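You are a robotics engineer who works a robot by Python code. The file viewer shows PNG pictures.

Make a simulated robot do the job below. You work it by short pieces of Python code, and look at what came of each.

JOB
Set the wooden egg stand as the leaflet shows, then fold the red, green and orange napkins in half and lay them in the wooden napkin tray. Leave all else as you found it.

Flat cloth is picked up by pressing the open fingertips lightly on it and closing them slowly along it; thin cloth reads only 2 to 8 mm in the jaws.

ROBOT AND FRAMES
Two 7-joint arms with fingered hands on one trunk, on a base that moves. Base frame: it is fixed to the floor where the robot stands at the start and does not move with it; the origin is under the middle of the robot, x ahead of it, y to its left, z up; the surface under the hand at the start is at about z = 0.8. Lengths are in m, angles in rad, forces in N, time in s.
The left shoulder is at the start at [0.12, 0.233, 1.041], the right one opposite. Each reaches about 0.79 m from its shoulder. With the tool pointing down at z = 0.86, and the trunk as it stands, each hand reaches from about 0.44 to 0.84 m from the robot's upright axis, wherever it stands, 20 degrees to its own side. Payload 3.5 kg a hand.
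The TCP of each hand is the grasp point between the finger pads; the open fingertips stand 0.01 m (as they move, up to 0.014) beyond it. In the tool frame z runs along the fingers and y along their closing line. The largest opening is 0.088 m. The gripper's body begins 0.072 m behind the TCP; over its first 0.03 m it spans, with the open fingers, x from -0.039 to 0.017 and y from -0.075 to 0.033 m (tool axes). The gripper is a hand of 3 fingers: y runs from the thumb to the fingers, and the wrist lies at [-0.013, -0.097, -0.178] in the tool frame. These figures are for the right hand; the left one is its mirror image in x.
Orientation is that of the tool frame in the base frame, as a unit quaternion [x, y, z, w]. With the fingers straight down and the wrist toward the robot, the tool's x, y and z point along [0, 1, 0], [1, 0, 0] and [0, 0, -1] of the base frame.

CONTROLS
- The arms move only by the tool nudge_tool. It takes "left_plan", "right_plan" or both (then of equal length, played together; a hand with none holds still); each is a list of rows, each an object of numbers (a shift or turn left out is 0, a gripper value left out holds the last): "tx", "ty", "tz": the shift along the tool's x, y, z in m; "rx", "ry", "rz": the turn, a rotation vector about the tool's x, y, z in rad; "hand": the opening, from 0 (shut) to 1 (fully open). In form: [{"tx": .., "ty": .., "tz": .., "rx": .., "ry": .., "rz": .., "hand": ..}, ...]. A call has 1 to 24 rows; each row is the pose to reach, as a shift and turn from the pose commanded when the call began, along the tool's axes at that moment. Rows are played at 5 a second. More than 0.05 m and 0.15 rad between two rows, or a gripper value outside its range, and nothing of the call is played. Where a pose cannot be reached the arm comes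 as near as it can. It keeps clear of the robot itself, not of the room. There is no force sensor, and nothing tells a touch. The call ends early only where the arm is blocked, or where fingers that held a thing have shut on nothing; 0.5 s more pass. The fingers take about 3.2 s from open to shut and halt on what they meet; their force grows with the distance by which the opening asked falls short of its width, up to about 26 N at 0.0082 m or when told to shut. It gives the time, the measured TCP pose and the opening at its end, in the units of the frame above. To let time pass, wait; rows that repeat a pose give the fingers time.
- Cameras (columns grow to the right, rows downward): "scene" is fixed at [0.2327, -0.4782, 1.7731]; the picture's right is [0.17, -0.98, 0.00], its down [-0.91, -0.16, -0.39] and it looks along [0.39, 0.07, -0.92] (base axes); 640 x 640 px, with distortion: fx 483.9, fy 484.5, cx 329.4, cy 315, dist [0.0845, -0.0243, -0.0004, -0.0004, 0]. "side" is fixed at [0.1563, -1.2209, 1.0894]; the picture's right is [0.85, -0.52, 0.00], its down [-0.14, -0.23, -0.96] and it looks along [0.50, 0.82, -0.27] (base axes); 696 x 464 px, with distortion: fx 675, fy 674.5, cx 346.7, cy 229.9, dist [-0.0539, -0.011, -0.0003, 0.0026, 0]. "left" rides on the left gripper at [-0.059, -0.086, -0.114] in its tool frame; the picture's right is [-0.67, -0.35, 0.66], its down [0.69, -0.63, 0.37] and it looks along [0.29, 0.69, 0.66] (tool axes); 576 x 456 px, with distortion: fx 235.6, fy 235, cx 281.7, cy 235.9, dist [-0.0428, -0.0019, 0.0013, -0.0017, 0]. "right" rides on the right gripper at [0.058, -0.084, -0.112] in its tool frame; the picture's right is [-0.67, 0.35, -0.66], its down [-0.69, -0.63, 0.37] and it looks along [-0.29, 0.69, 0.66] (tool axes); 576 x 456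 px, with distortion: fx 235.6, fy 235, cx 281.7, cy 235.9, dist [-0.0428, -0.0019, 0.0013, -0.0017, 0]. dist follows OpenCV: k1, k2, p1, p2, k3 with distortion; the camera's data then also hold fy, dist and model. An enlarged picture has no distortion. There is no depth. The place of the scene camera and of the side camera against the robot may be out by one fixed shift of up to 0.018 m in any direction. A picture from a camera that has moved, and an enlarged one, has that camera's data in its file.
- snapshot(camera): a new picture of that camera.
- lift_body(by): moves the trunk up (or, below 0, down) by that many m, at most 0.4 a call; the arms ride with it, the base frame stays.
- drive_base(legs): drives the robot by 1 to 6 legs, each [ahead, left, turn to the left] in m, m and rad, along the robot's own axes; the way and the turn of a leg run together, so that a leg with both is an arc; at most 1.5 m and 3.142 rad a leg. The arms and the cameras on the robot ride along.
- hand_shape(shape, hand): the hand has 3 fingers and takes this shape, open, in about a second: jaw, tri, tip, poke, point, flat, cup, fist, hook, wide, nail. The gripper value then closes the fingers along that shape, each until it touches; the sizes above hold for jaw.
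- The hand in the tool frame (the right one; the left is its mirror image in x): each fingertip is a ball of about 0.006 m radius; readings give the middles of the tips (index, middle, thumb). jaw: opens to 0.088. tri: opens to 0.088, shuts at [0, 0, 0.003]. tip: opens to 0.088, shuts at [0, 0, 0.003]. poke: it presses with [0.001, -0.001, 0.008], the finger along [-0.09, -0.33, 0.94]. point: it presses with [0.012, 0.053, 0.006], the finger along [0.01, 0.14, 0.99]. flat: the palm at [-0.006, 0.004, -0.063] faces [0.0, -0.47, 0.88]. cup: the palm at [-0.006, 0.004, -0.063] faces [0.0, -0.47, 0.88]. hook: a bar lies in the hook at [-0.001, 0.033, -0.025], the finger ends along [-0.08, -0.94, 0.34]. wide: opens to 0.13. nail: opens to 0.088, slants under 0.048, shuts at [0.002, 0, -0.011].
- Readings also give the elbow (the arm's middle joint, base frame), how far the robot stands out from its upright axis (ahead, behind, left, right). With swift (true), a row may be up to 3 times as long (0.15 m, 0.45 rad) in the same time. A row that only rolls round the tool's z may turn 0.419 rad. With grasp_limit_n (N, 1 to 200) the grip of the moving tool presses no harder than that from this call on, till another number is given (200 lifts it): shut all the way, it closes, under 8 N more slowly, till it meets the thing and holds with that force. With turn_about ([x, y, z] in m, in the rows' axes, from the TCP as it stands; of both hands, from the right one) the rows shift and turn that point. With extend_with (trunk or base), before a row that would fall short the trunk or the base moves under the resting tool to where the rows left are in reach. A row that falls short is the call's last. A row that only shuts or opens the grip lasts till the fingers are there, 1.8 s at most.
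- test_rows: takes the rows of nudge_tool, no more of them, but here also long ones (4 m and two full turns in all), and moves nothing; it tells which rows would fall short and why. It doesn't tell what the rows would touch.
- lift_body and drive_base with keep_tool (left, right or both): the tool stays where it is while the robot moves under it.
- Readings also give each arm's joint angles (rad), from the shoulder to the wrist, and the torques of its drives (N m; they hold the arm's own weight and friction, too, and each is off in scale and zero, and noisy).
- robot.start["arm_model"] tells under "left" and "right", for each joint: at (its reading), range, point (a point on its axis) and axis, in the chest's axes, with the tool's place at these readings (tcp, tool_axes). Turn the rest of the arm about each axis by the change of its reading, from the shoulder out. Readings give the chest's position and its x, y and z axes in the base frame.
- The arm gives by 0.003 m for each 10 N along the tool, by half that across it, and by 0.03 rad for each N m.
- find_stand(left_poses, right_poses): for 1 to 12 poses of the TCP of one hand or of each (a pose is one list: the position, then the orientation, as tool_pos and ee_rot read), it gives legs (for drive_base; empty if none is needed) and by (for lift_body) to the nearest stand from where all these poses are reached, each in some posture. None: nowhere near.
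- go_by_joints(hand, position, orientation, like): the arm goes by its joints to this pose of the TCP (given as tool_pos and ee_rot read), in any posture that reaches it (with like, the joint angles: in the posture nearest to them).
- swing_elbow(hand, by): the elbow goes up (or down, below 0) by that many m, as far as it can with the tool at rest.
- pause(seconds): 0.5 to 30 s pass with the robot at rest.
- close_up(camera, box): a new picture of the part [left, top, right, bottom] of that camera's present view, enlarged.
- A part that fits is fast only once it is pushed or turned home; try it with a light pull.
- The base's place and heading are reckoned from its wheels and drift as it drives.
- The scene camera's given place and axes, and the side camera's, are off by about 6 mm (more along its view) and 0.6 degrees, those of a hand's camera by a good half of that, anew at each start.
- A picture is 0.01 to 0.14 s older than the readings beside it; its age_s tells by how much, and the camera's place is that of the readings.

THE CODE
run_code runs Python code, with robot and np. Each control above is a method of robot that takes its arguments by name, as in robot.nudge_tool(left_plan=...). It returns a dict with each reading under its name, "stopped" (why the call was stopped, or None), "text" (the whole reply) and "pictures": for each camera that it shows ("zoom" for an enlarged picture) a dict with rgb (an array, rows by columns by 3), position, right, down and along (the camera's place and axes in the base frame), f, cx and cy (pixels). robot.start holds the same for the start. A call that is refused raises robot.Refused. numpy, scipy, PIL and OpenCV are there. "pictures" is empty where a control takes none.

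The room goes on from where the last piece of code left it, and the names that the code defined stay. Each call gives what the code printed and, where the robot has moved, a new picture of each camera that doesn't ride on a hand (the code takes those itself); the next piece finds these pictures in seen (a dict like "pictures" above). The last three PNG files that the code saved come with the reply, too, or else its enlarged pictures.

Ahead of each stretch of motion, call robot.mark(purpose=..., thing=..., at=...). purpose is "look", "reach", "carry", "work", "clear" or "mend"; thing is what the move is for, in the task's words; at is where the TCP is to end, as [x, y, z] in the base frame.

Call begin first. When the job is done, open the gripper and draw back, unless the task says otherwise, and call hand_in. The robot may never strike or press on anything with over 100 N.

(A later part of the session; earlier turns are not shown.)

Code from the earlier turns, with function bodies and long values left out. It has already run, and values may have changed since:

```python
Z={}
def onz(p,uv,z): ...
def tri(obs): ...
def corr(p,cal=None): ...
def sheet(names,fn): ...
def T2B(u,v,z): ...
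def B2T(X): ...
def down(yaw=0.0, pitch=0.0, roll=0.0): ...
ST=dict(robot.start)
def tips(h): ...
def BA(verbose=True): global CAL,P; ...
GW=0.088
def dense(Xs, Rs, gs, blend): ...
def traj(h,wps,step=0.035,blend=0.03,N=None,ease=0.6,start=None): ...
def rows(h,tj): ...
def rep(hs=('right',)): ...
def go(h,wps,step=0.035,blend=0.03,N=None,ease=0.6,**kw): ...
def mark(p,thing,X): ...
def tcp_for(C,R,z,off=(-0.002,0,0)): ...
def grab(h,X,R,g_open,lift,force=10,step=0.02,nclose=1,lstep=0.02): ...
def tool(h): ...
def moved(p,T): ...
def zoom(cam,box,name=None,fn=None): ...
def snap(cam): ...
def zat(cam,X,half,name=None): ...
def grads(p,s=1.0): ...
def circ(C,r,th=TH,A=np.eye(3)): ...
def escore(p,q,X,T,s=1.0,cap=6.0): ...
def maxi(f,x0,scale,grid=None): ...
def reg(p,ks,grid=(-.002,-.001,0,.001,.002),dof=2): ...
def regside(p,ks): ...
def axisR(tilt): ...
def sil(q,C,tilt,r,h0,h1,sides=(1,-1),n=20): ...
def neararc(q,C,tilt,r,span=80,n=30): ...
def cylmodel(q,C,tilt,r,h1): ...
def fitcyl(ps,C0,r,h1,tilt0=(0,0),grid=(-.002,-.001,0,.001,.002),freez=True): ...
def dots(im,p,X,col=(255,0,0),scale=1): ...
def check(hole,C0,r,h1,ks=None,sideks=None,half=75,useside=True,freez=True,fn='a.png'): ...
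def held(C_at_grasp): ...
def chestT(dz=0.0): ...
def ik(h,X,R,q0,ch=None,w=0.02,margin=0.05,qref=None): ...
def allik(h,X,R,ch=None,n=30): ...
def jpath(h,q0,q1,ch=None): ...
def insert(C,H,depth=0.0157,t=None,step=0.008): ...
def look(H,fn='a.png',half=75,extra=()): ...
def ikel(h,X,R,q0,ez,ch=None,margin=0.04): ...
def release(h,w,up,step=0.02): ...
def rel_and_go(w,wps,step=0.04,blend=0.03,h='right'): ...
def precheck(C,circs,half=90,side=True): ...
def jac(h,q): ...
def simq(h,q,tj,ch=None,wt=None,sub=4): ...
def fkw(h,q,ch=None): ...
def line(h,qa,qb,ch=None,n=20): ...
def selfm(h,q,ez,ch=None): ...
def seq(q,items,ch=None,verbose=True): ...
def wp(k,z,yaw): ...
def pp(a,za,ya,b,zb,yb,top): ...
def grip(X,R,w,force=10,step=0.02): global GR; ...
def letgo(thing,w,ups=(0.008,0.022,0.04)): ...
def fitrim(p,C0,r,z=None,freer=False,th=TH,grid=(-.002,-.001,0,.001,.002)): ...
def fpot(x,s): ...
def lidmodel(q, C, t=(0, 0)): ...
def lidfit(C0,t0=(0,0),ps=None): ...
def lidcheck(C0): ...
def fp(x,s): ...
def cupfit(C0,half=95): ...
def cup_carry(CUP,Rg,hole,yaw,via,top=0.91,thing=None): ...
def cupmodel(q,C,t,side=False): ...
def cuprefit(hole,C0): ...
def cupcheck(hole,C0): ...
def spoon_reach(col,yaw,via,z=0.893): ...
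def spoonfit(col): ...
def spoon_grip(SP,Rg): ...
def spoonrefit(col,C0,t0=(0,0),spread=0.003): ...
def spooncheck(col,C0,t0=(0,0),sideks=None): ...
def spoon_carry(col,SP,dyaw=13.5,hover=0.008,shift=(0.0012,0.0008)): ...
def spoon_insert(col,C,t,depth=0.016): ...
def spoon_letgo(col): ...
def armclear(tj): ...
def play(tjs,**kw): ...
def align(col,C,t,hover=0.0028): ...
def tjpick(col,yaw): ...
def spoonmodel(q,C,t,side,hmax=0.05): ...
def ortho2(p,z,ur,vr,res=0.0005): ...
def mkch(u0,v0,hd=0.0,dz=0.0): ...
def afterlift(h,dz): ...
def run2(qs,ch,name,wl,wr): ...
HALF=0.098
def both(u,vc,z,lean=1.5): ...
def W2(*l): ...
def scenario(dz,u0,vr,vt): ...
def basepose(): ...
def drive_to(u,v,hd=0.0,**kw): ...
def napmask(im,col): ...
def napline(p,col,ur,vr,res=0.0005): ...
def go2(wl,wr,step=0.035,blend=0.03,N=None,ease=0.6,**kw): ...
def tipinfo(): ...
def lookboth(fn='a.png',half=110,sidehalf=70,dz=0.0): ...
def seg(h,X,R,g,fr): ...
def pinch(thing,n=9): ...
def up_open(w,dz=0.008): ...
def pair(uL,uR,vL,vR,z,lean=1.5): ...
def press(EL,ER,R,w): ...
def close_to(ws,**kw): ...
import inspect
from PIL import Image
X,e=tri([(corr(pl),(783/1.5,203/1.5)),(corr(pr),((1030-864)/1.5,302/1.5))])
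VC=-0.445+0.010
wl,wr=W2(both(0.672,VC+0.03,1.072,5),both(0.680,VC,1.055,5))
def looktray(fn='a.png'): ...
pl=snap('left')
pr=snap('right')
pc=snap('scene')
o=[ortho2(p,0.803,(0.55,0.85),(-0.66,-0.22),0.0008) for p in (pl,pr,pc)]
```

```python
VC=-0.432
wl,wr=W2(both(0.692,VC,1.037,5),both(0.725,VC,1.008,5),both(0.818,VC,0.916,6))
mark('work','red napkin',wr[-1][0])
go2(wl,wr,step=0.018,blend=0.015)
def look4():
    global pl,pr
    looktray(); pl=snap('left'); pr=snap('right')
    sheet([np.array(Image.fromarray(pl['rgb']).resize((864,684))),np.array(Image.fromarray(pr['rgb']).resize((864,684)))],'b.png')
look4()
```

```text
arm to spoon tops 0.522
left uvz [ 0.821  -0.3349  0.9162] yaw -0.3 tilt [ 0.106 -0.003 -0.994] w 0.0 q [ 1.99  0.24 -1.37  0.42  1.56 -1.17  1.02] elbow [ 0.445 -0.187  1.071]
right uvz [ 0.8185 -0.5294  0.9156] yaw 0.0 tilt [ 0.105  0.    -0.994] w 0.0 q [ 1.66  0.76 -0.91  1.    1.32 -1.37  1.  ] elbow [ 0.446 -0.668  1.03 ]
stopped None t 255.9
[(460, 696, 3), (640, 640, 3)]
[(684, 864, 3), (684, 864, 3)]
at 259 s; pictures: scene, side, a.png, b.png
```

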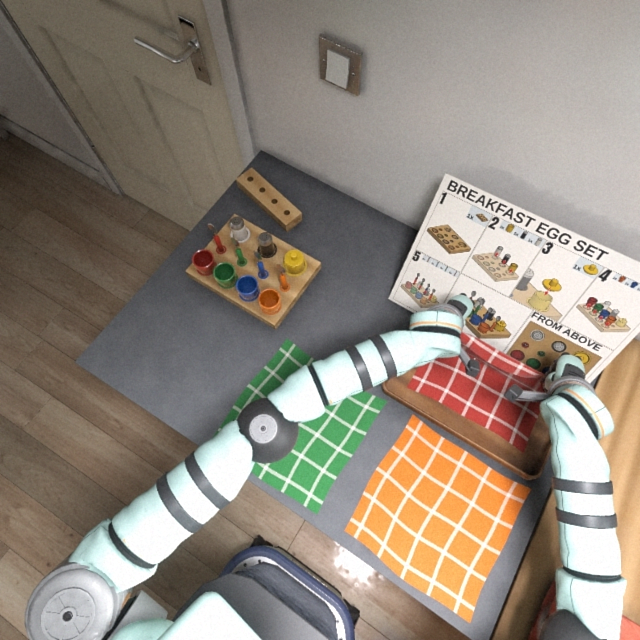

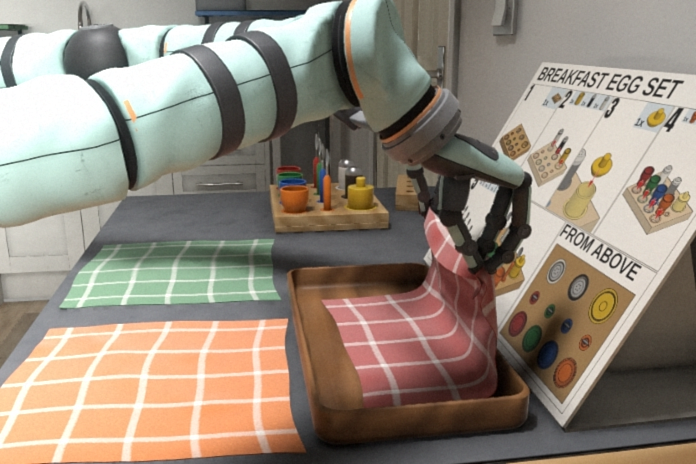

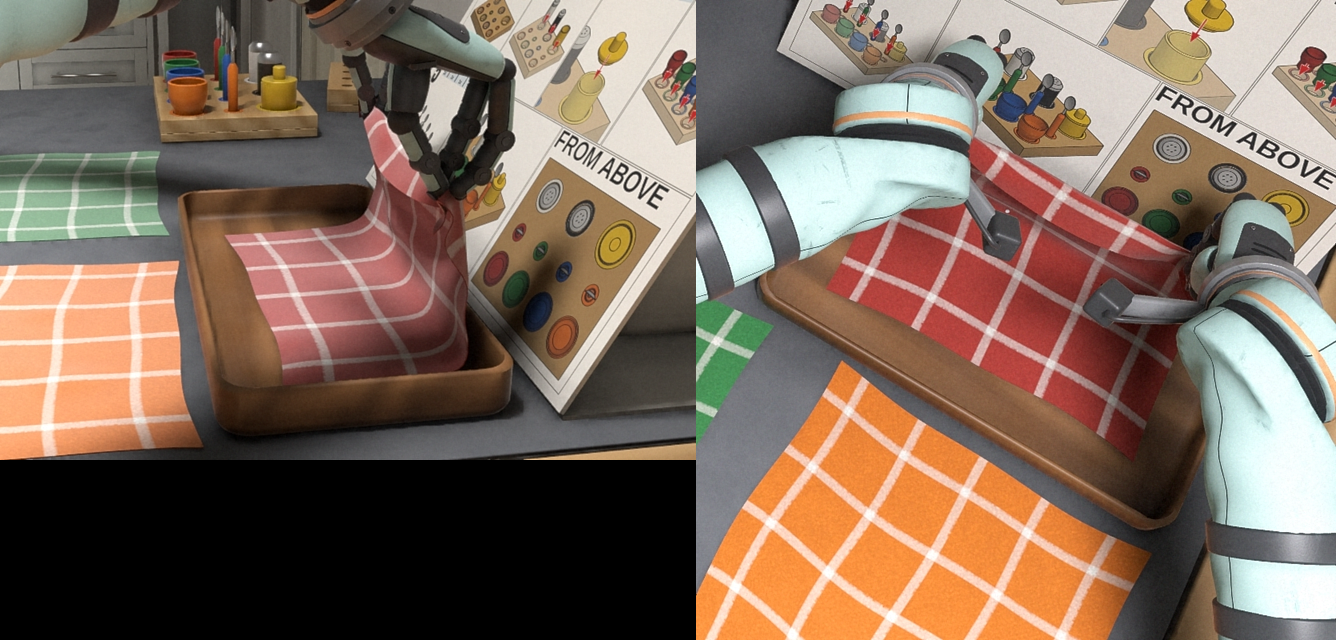

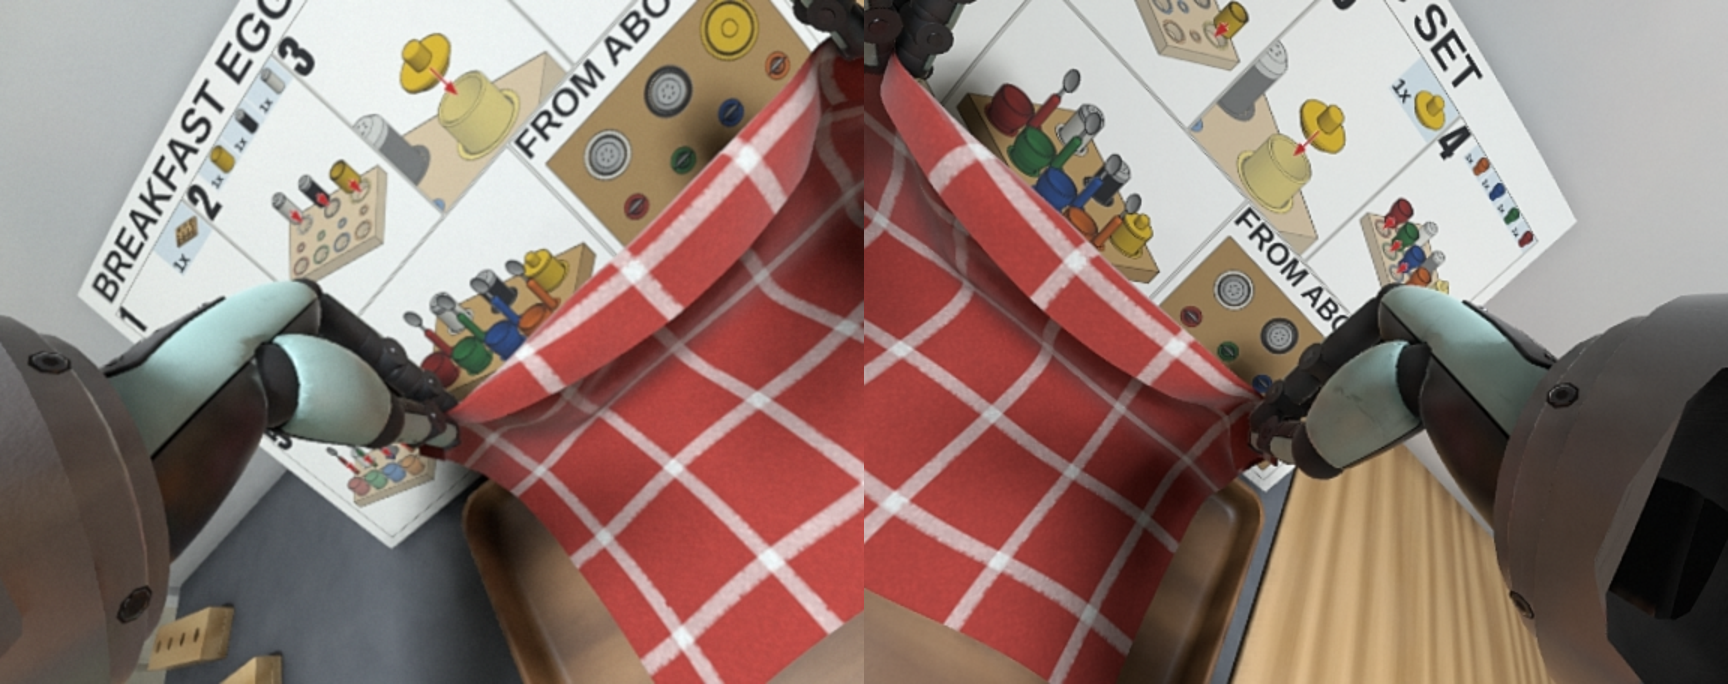

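```python
c=corr(Z['tc'])
for n,uv in(('BL',(826-696,287)),('BR',(1133-696,457)),('mid',(975-696,366)),('mid2',(1035-696,396))): print(n,B2T(onz(c,uv,0.807)).round(4))
print('Lcam edge',B2T(onz(corr(pl),(830/1.5,635/1.5),0.807)).round(4))
print('Rcam edge',B2T(onz(corr(pr),((950-864)/1.5,628/1.5),0.807)).round(4),B2T(onz(corr(pr),((1050-864)/1.5,680/1.5),0.807)).round(4))
print('Lcam side',B2T(onz(corr(pl),(645/1.5,670/1.5),0.807)).round(4))
print('Rcam side',B2T(onz(corr(pr),((1128-864)/1.5,650/1.5),0.807)).round(4))
for n,a,b in(('a',(524,352),(955,160)),('b',(632,271),(1078,260)),('c',(747,158),(1178,346)),('hem a',(554,393),(937,187)),('hem b',(675,312),(1040,304)),('hem c',(780,207),(1145,380))):
    X,e=tri([(corr(pl),np.array(a)/1.5),(corr(pr),(np.array(b)-[864,0])/1.5)]); print(n,B2T(X).round(4),e)
sheet([ortho2(Z['tc'],0.807,(0.64,0.86),(-0.64,-0.25),0.0005)],'a.png')
```

```text
BL [[ 0.697  -0.3267  0.807 ]]
BR [[ 0.7055 -0.5741  0.807 ]]
mid [[ 0.7035 -0.4488  0.807 ]]
mid2 [[ 0.7073 -0.4958  0.807 ]]
Lcam edge [[ 0.7091 -0.3896  0.807 ]]
Rcam edge [[ 0.7117 -0.4936  0.807 ]] [[ 0.712  -0.5409  0.807 ]]
Lcam side [[ 0.7269 -0.322   0.807 ]]
Rcam side [[ 0.7343 -0.5675  0.807 ]]
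a [ 0.8118 -0.3808  0.9101] [array([6.3, 5.5]), array([ 6.7, -6.2])]
b [ 0.818  -0.4288  0.9018] [array([0.3, 0.3]), array([ 0.3, -0.3])]
c [ 0.8183 -0.4802  0.904 ] [array([-0., -0.]), array([-0.,  0.])]
hem a [ 0.8084 -0.3764  0.8893] [array([0.7, 0.8]), array([ 1. , -0.6])]
hem b [ 0.8051 -0.4299  0.8821] [array([1.1, 1. ]), array([ 1.1, -0.8])]
hem c [ 0.8095 -0.4811  0.8822] [array([0., 0.]), array([ 0., -0.])]
[(440, 780, 3)]
at 259 s; pictures: a.png
```

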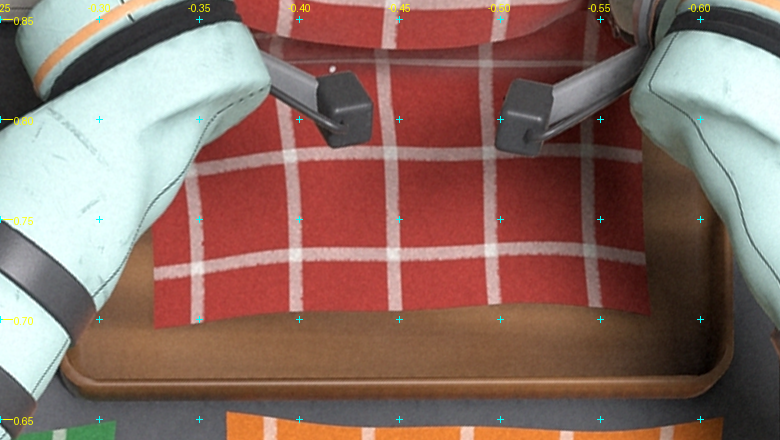

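```python
VC=-0.440
wl,wr=W2(both(0.795,VC+0.005,0.900,4),both(0.762,VC+0.002,0.874,0),both(0.738,VC,0.850,-4))
mark('work','red napkin',wr[-1][0])
go2(wl,wr,step=0.016,blend=0.015)
look4()
```

```text
arm to spoon tops 0.522
left uvz [ 0.7355 -0.3414  0.8499] yaw 0.4 tilt [-0.073  0.002 -0.997] w 0.0 q [ 1.91  0.47 -1.47  1.03  1.61 -1.36  1.47] elbow [ 0.456 -0.115  1.065]
right uvz [ 0.7381 -0.5382  0.8502] yaw 0.2 tilt [-0.068  0.002 -0.998] w 0.0 q [ 1.48  0.91 -0.93  1.37  1.45 -1.54  1.22] elbow [ 0.42  -0.722  1.001]
stopped None t 262.1
[(460, 696, 3), (640, 640, 3)]
[(684, 864, 3), (684, 864, 3)]
at 265 s; pictures: scene, side, a.png, b.png
```

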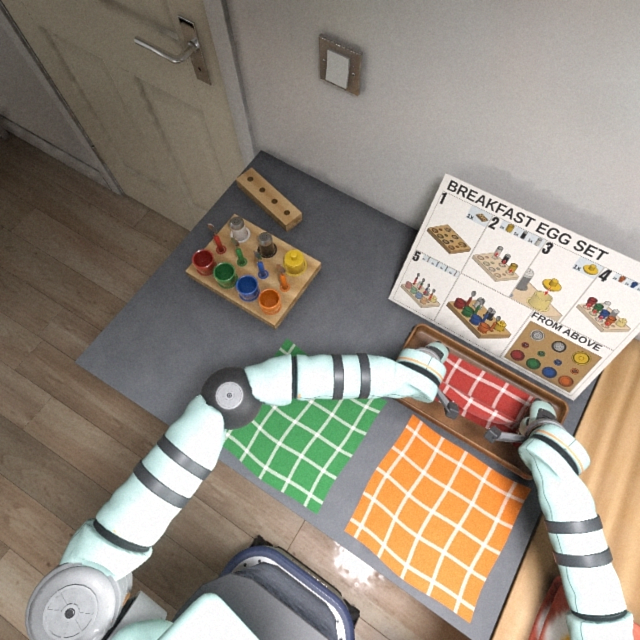

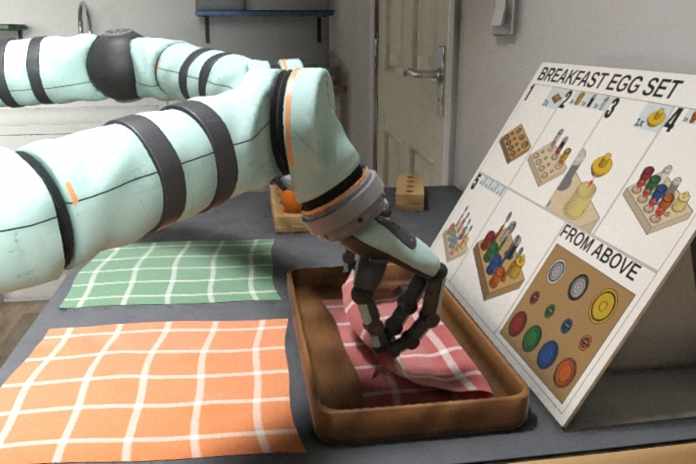

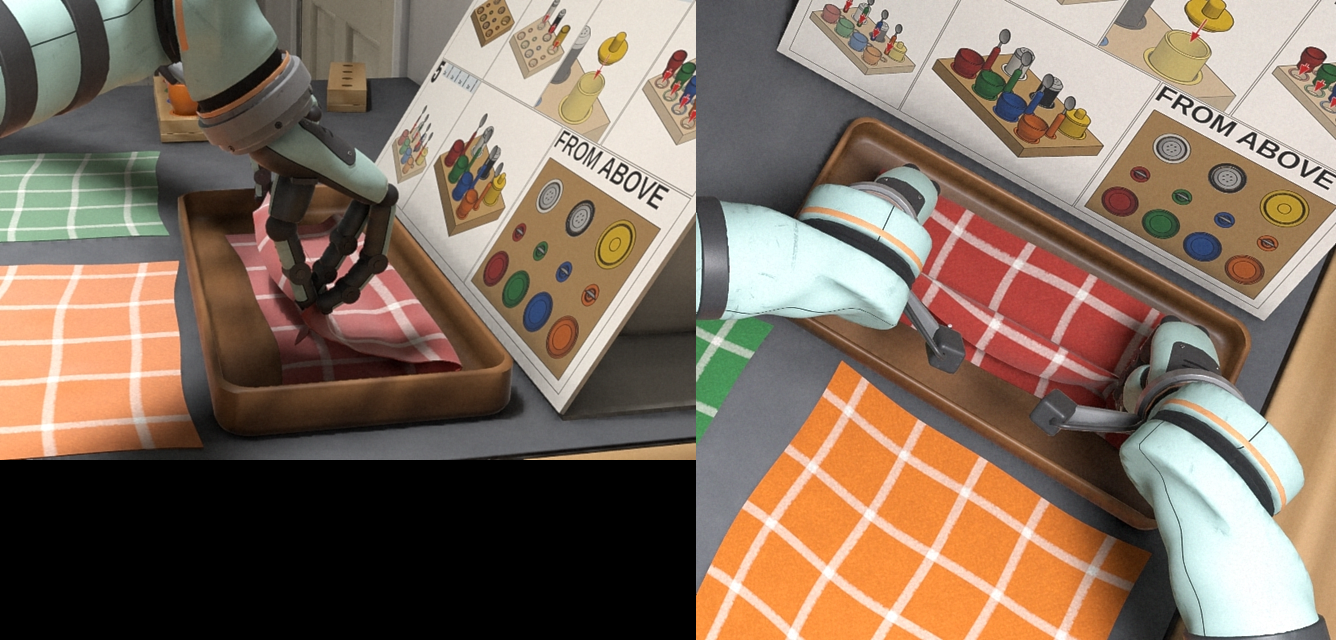

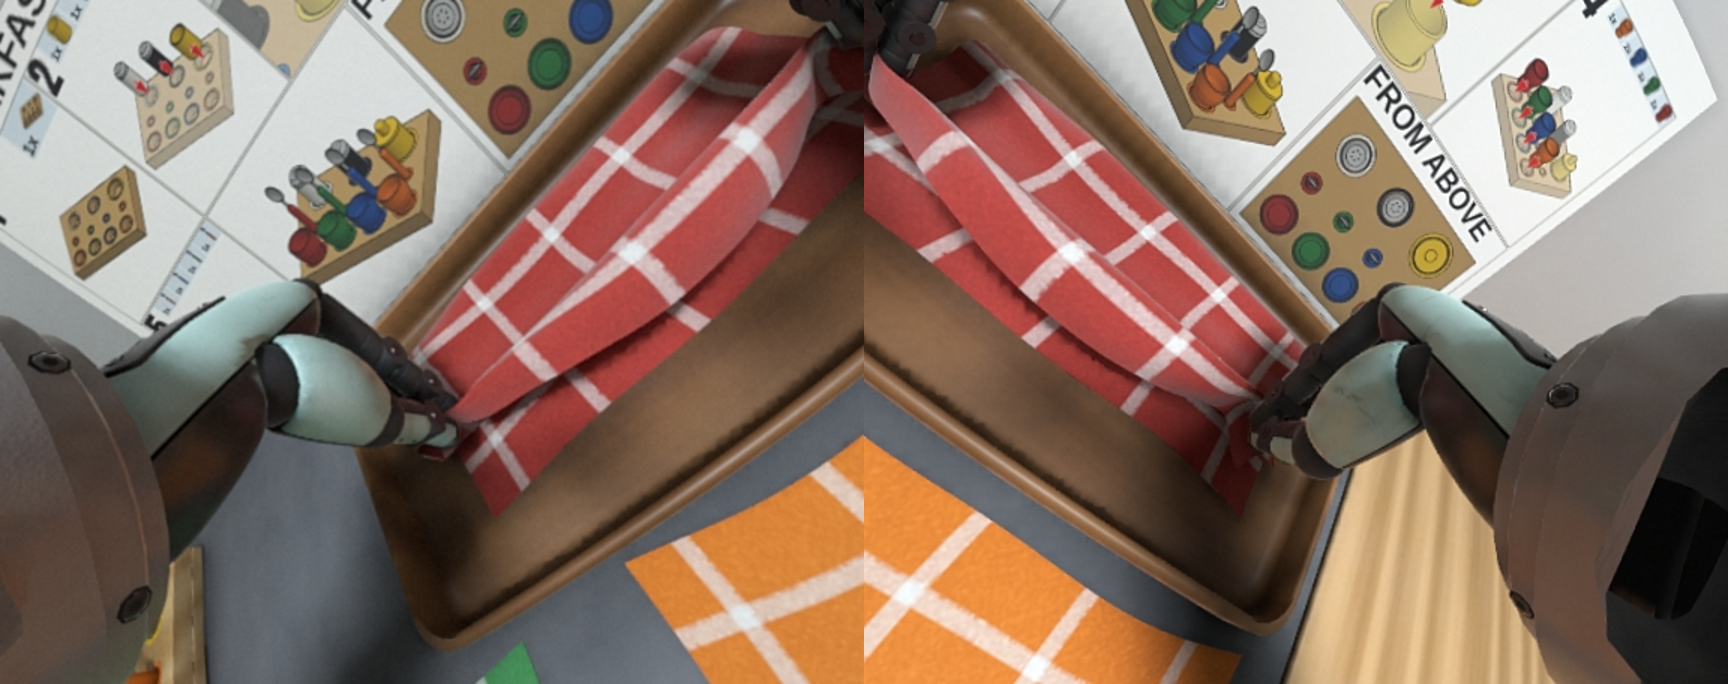

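```python
def tr(n,a,b):
    X,e=tri([(corr(pl),np.array(a)/1.5),(corr(pr),(np.array(b)-[864,0])/1.5)]); print(n,B2T(X).round(4),np.round(e,1).tolist()); return B2T(X)
tr('b',(631,251),(1074,252)); tr('c',(746,140),(1178,345))
tr('hem a',(549,372),(924,168)); tr('hem b',(677,300),(1030,296)); tr('hem c',(776,183),(1143,377))
tr('x1',(485,302),(1003,77)); tr('x2',(551,233),(1077,157));tr('x3',(622,155),(1150,230)); tr('x4',(692,72),(1219,293))
tr('fold1',(467,287),(1014,68)) ;tr('fold2',(531,211),(1098,145));tr('fold3',(600,138),(1168,214))
tr('edge1',(603,410),(921,254)); tr('edge2',(701,329),(1028,342)); tr('edge3',(797,232),(1126,411))
print('BL',B2T(onz(corr(pl),(497/1.5,518/1.5),0.807)).round(4),'BR',B2T(onz(corr(pr),((1241-864)/1.5,518/1.5),0.807)).round(4))
sheet([ortho2(Z['tc'],0.81,(0.64,0.86),(-0.64,-0.25),0.0005),zoom('side',[320,300,540,440])['rgb']],'a.png')
```

```text
b [ 0.7309 -0.4372  0.8466] [[0.6, 0.5], [0.6, -0.5]]
c [ 0.734  -0.4884  0.8432] [[0.4, 0.4], [0.3, -0.3]]
hem a [ 0.7176 -0.3884  0.8436] [[1.5, 1.5], [2.0, -1.4]]
hem b [ 0.7137 -0.4371  0.8302] [[0.3, 0.3], [0.3, -0.3]]
hem c [ 0.7211 -0.4878  0.8285] [[2.4, 1.7], [1.6, -1.6]]
x1 [ 0.7404 -0.3905  0.8739] [[-1.9, -2.0], [-2.3, 2.0]]
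x2 [ 0.7414 -0.4208  0.8724] [[-0.7, -0.6], [-0.6, 0.6]]
x3 [ 0.7436 -0.4521  0.8711] [[0.4, 0.4], [0.3, -0.3]]
x4 [ 0.7481 -0.4845  0.8695] [[1.2, 1.1], [0.9, -0.9]]
fold1 [ 0.7461 -0.3897  0.8768] [[0.5, 0.5], [0.5, -0.6]]
fold2 [ 0.7492 -0.4217  0.8768] [[0.8, 0.7], [0.7, -0.8]]
fold3 [ 0.7514 -0.452   0.8754] [[0.5, 0.4], [0.4, -0.4]]
edge1 [ 0.7092 -0.3913  0.8003] [[0.5, 0.5], [0.7, -0.4]]
edge2 [ 0.7112 -0.4427  0.7965] [[0.3, 0.3], [0.3, -0.3]]
edge3 [ 0.7161 -0.4947  0.7951] [[0.7, 0.5], [0.5, -0.5]]
BL [[ 0.6987 -0.3246  0.807 ]] BR [[ 0.7061 -0.5719  0.807 ]]
[(440, 780, 3), (460, 696, 3)]
at 269 s; pictures: a.png
```

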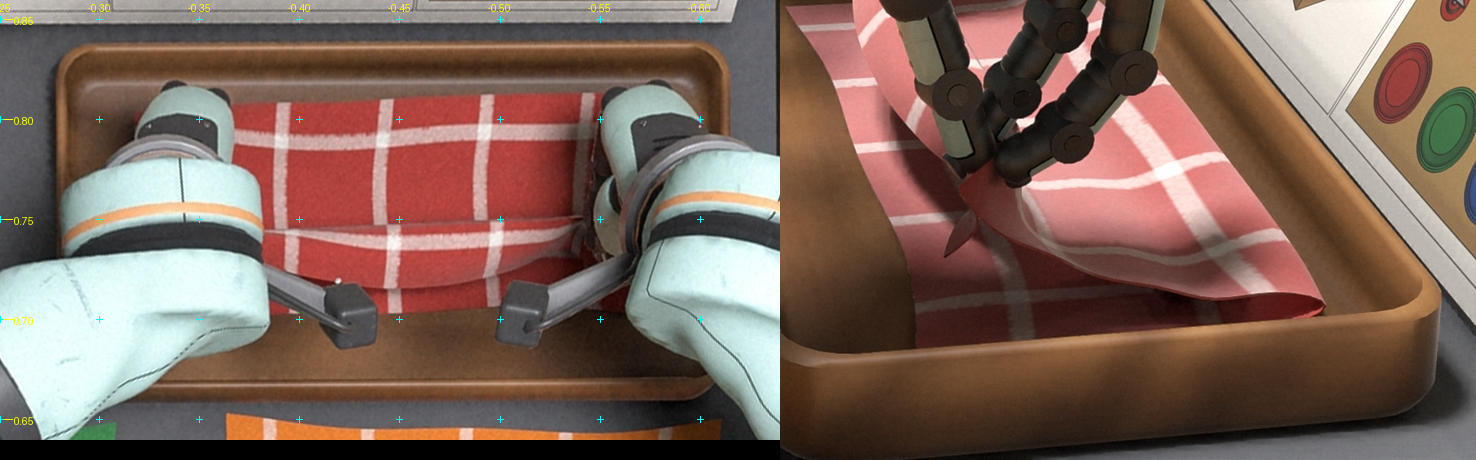

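```python
VC=-0.441
wl,wr=W2(both(0.765,VC+0.001,0.884,3),both(0.80,VC+0.002,0.905,9),both(0.834,VC+0.002,0.907,13))
mark('mend','red napkin',wr[-1][0])
q=run2({h:np.array(ST[h+'_joint angles']) for h in('left','right')},chestT(),'fw',wl,wr)
go2(wl,wr,step=0.02,blend=0.015)
look4()
```

```text
fw        left  [ 1.96  0.21 -1.44  0.4   1.42 -1.01  1.08] el [ 0.45 -0.19  1.06] minz 1.06 margin 0.37 err 0.000
  fw        right [ 1.6   0.76 -0.9   1.02  1.16 -1.19  0.98] el [ 0.44 -0.67  1.01] minz 1.00 margin 0.98 err 0.000
arm to spoon tops 0.524
left uvz [ 0.8359 -0.3425  0.9073] yaw -0.2 tilt [ 0.226 -0.004 -0.974] w 0.0 q [ 1.96  0.24 -1.42  0.47  1.39 -1.03  1.13] elbow [ 0.446 -0.184  1.061]
right uvz [ 0.8339 -0.537   0.9069] yaw -0.1 tilt [ 0.222  0.001 -0.975] w 0.0 q [ 1.59  0.77 -0.89  1.04  1.16 -1.22  1.  ] elbow [ 0.442 -0.676  1.014]
stopped None t 270.8
[(460, 696, 3), (640, 640, 3)]
[(684, 864, 3), (684, 864, 3)]
at 274 s; pictures: scene, side, a.png, b.png
```

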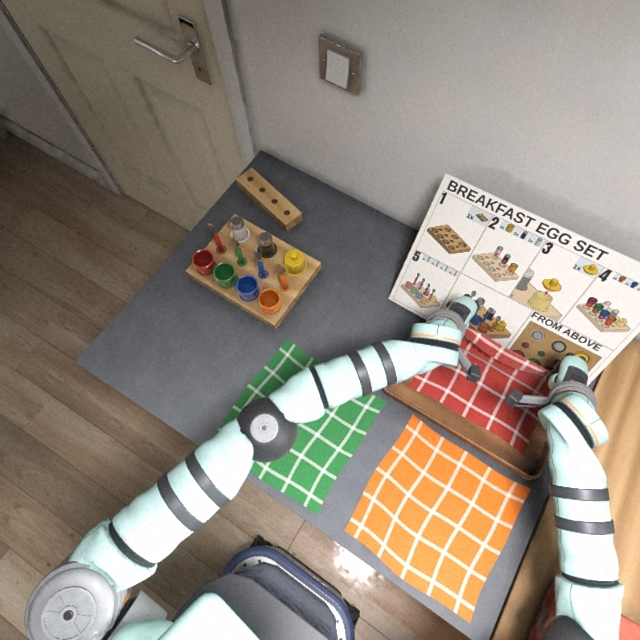

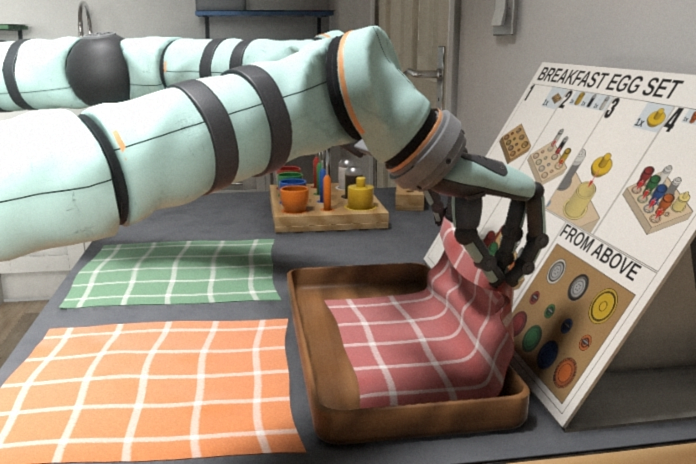

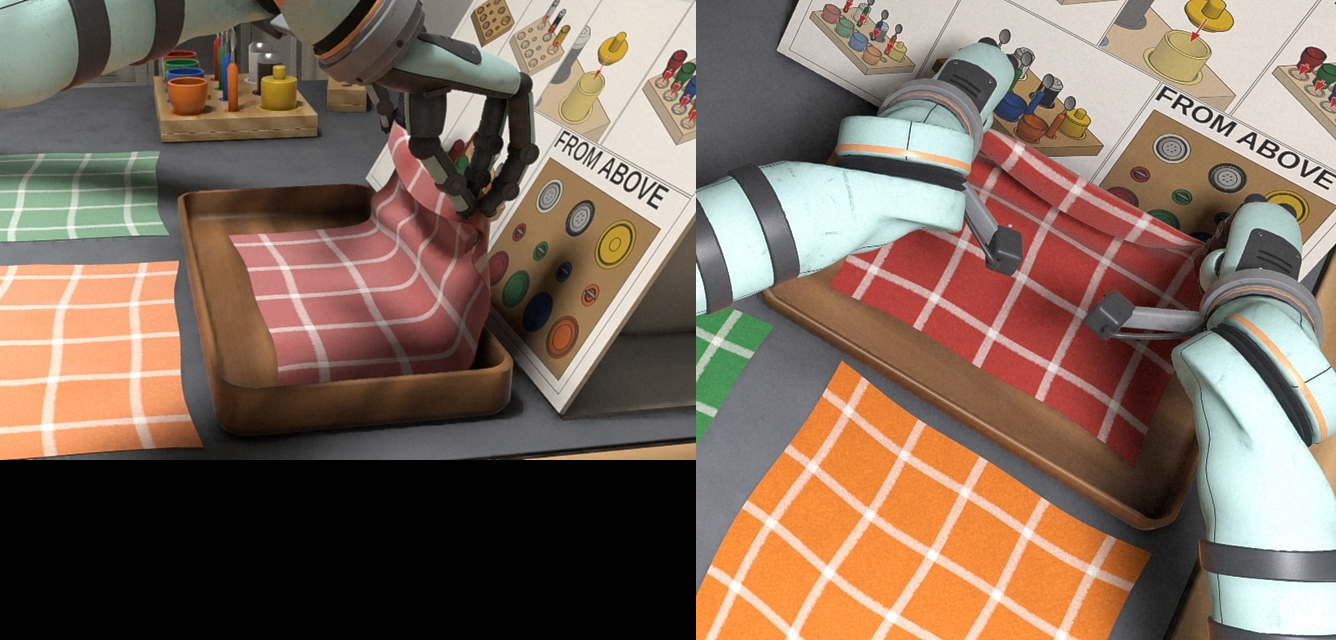

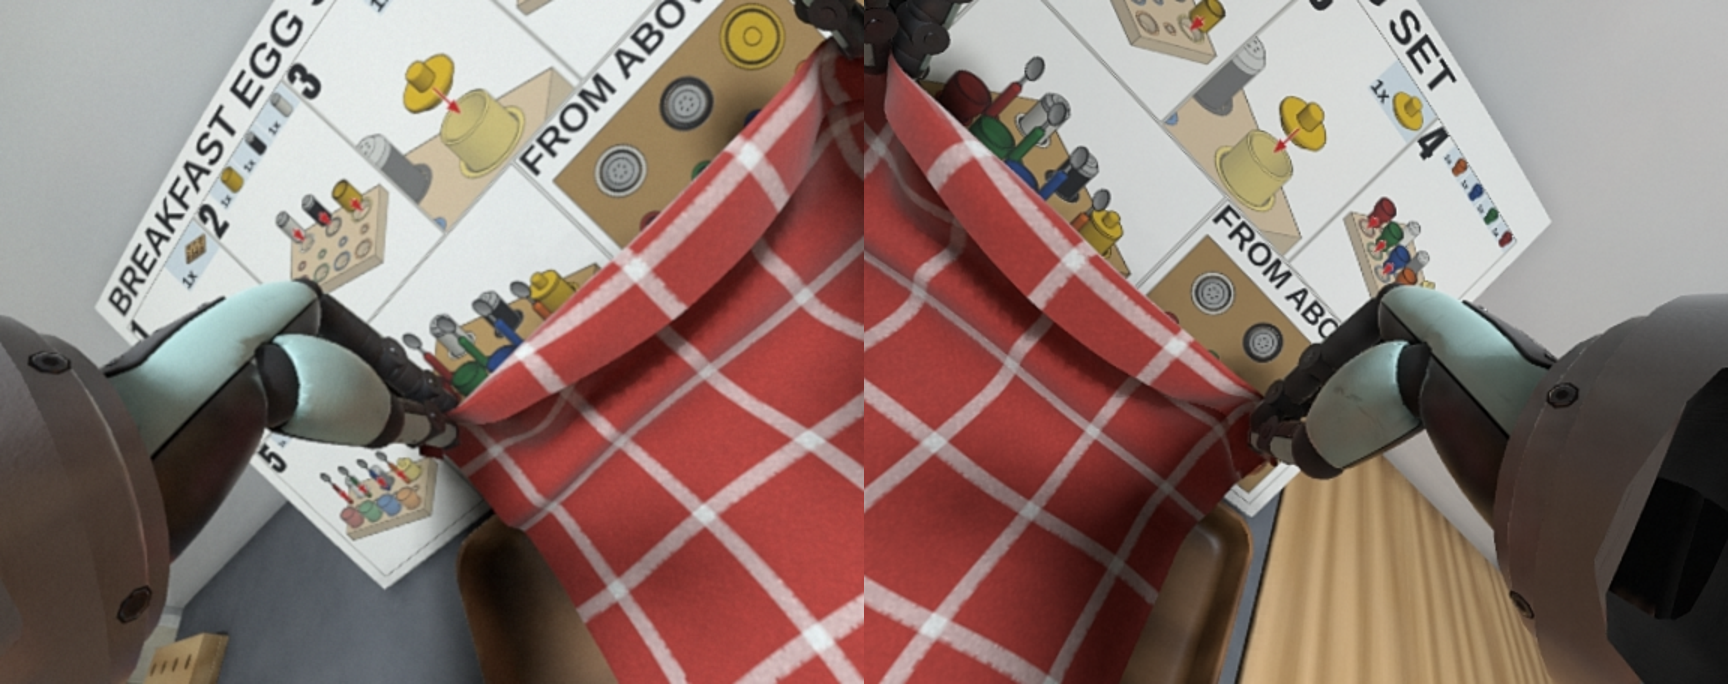

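```python
tr('128 c2',(620,441),(920,290)); tr('128 c3',(707,371),(1014,365)); tr('128 c4',(803,297),(1096,432))
tr('78 c3',(808,440),(935,441))
c=corr(Z['tc'])
for n,uv in(('BL',(831-696,288)),('BR',(1133-696,463)),('mid',(977-696,366))): print(n,B2T(onz(c,uv,0.807)).round(4))
sheet([zoom('side',[380,260,560,440])['rgb']],'a.png')
```

```text
128 c2 [ 0.8303 -0.3866  0.8157] [[0.3, 0.3], [0.4, -0.2]]
128 c3 [ 0.8322 -0.4391  0.8138] [[0.4, 0.4], [0.4, -0.3]]
128 c4 [ 0.8332 -0.4923  0.8096] [[0.0, 0.0], [0.0, -0.0]]
78 c3 [ 0.7895 -0.4432  0.7993] [[0.7, 0.7], [0.8, -0.6]]
BL [[ 0.6983 -0.3303  0.807 ]]
BR [[ 0.7016 -0.5758  0.807 ]]
mid [[ 0.7043 -0.4501  0.807 ]]
[(460, 696, 3)]
at 278 s; pictures: a.png
```

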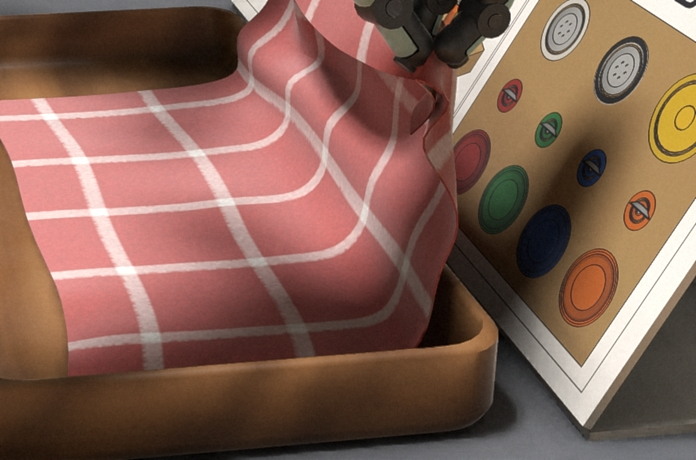

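```python
VC=-0.443
wl,wr=W2(both(0.812,VC+0.003,0.890,9),both(0.772,VC+0.001,0.866,3),both(0.740,VC,0.844,-3),both(0.731,VC,0.825,-3))
mark('work','red napkin',wr[-1][0])
go2(wl,wr,step=0.016,blend=0.012)
look4()
sheet([ortho2(Z['tc'],0.81,(0.64,0.86),(-0.64,-0.25),0.0005),zoom('side',[320,300,540,440])['rgb']],'a.png')
```

```text
arm to spoon tops 0.524
left uvz [ 0.7286 -0.3433  0.8242] yaw -0.1 tilt [-0.048  0.008 -0.999] w 0.0 q [ 1.88  0.48 -1.49  1.11  1.52 -1.33  1.54] elbow [ 0.457 -0.109  1.052]
right uvz [ 0.731  -0.5408  0.8248] yaw 0.0 tilt [-0.052  0.001 -0.999] w 0.0 q [ 1.43  0.92 -0.93  1.43  1.39 -1.49  1.24] elbow [ 0.413 -0.73   0.986]
stopped None t 281.8
[(460, 696, 3), (640, 640, 3)]
[(684, 864, 3), (684, 864, 3)]
[(440, 780, 3), (460, 696, 3)]
at 282 s; pictures: scene, side, b.png, a.png
```

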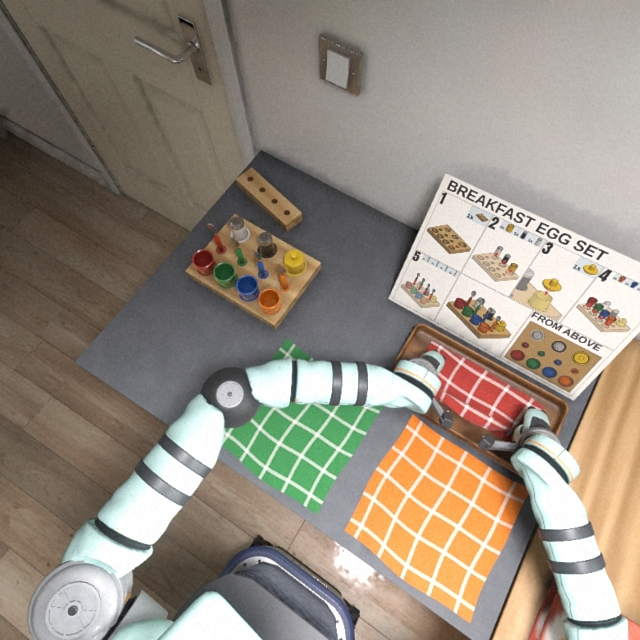

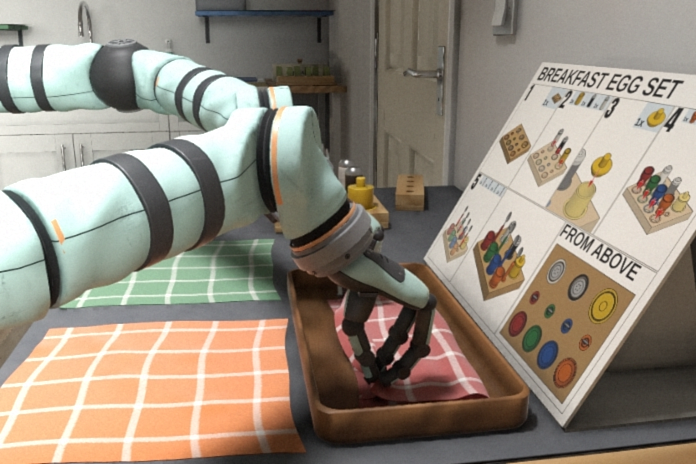

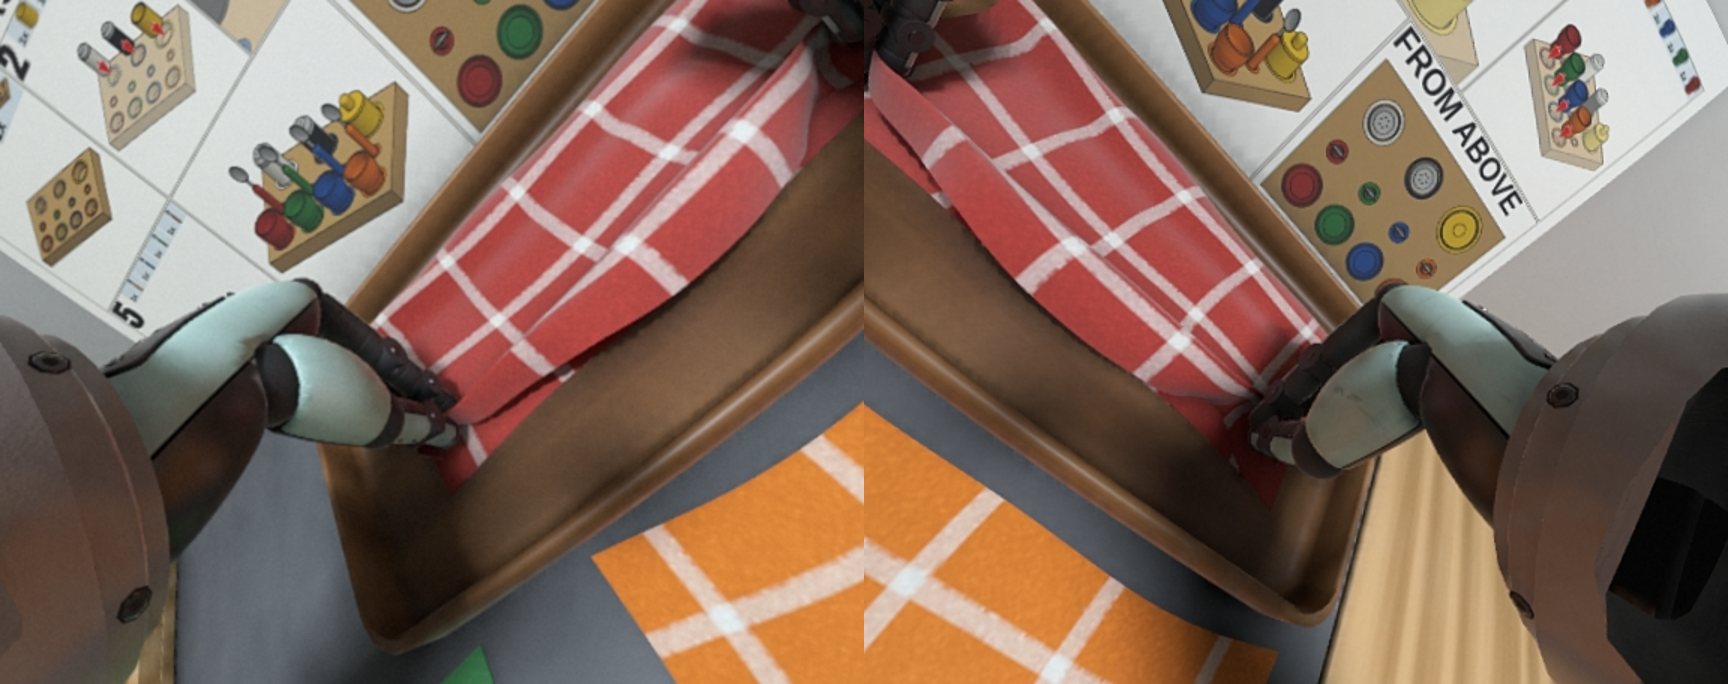

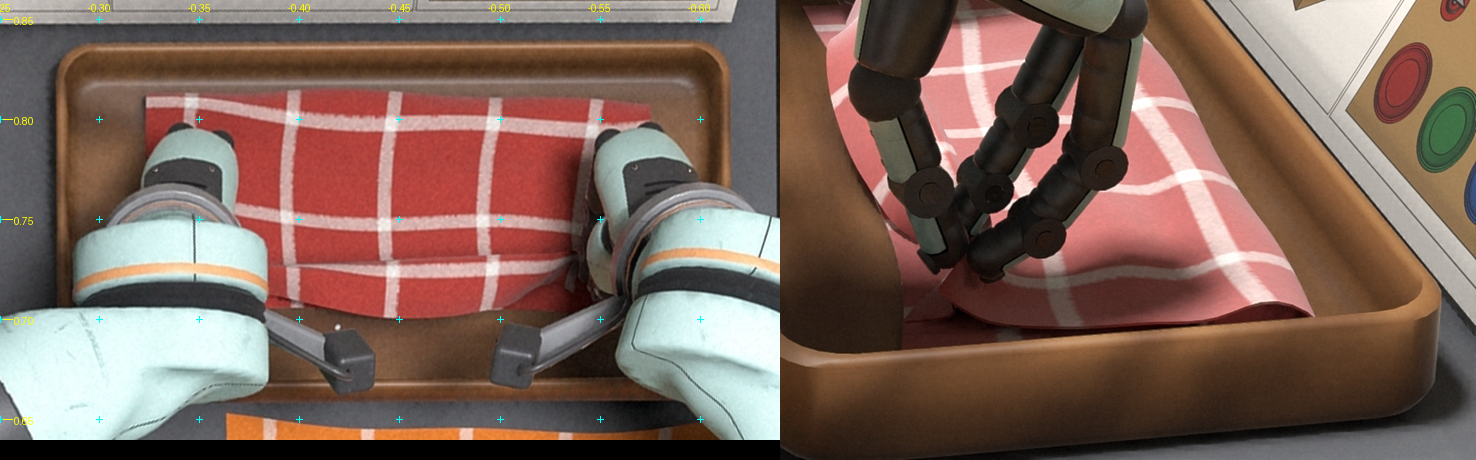

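```python
R=down(0,np.radians(0))
def rows_for(h,v,l): return [(T2B(u,v,z),down(0,np.radians(ln)),w/GW) for u,z,ln,w in l]
l=[(0.731,0.821,-2,0),(0.731,0.8178,-1,0),(0.733,0.8172,0,0.008),(0.735,0.8170,0,0.016),(0.737,0.8168,0,0.024),(0.739,0.8166,0,0.032),(0.740,0.8166,0,0.036),(0.740,0.8166,0,0.036)]
mark('work','red napkin',T2B(0.740,-0.541,0.8166))
play({'left':rows_for('left',-0.344,l),'right':rows_for('right',-0.541,l)})
look4()
sheet([ortho2(Z['tc'],0.81,(0.64,0.86),(-0.64,-0.25),0.0005),zoom('side',[320,300,540,440])['rgb']],'a.png')
```

```text
arm to spoon tops 0.524
left uvz [ 0.7405 -0.3445  0.8173] yaw -0.1 tilt [-0.002 -0.003 -1.   ] w 0.0361 q [ 1.86  0.46 -1.5   1.08  1.45 -1.27  1.53] elbow [ 0.458 -0.112  1.045]
right uvz [ 0.7399 -0.5413  0.8168] yaw 0.0 tilt [-0.002  0.001 -1.   ] w 0.0359 q [ 1.4   0.91 -0.93  1.42  1.3  -1.42  1.24] elbow [ 0.412 -0.729  0.979]
stopped None t 283.8
[(460, 696, 3), (640, 640, 3)]
[(684, 864, 3), (684, 864, 3)]
[(440, 780, 3), (460, 696, 3)]
at 284 s; pictures: scene, side, b.png, a.png
```

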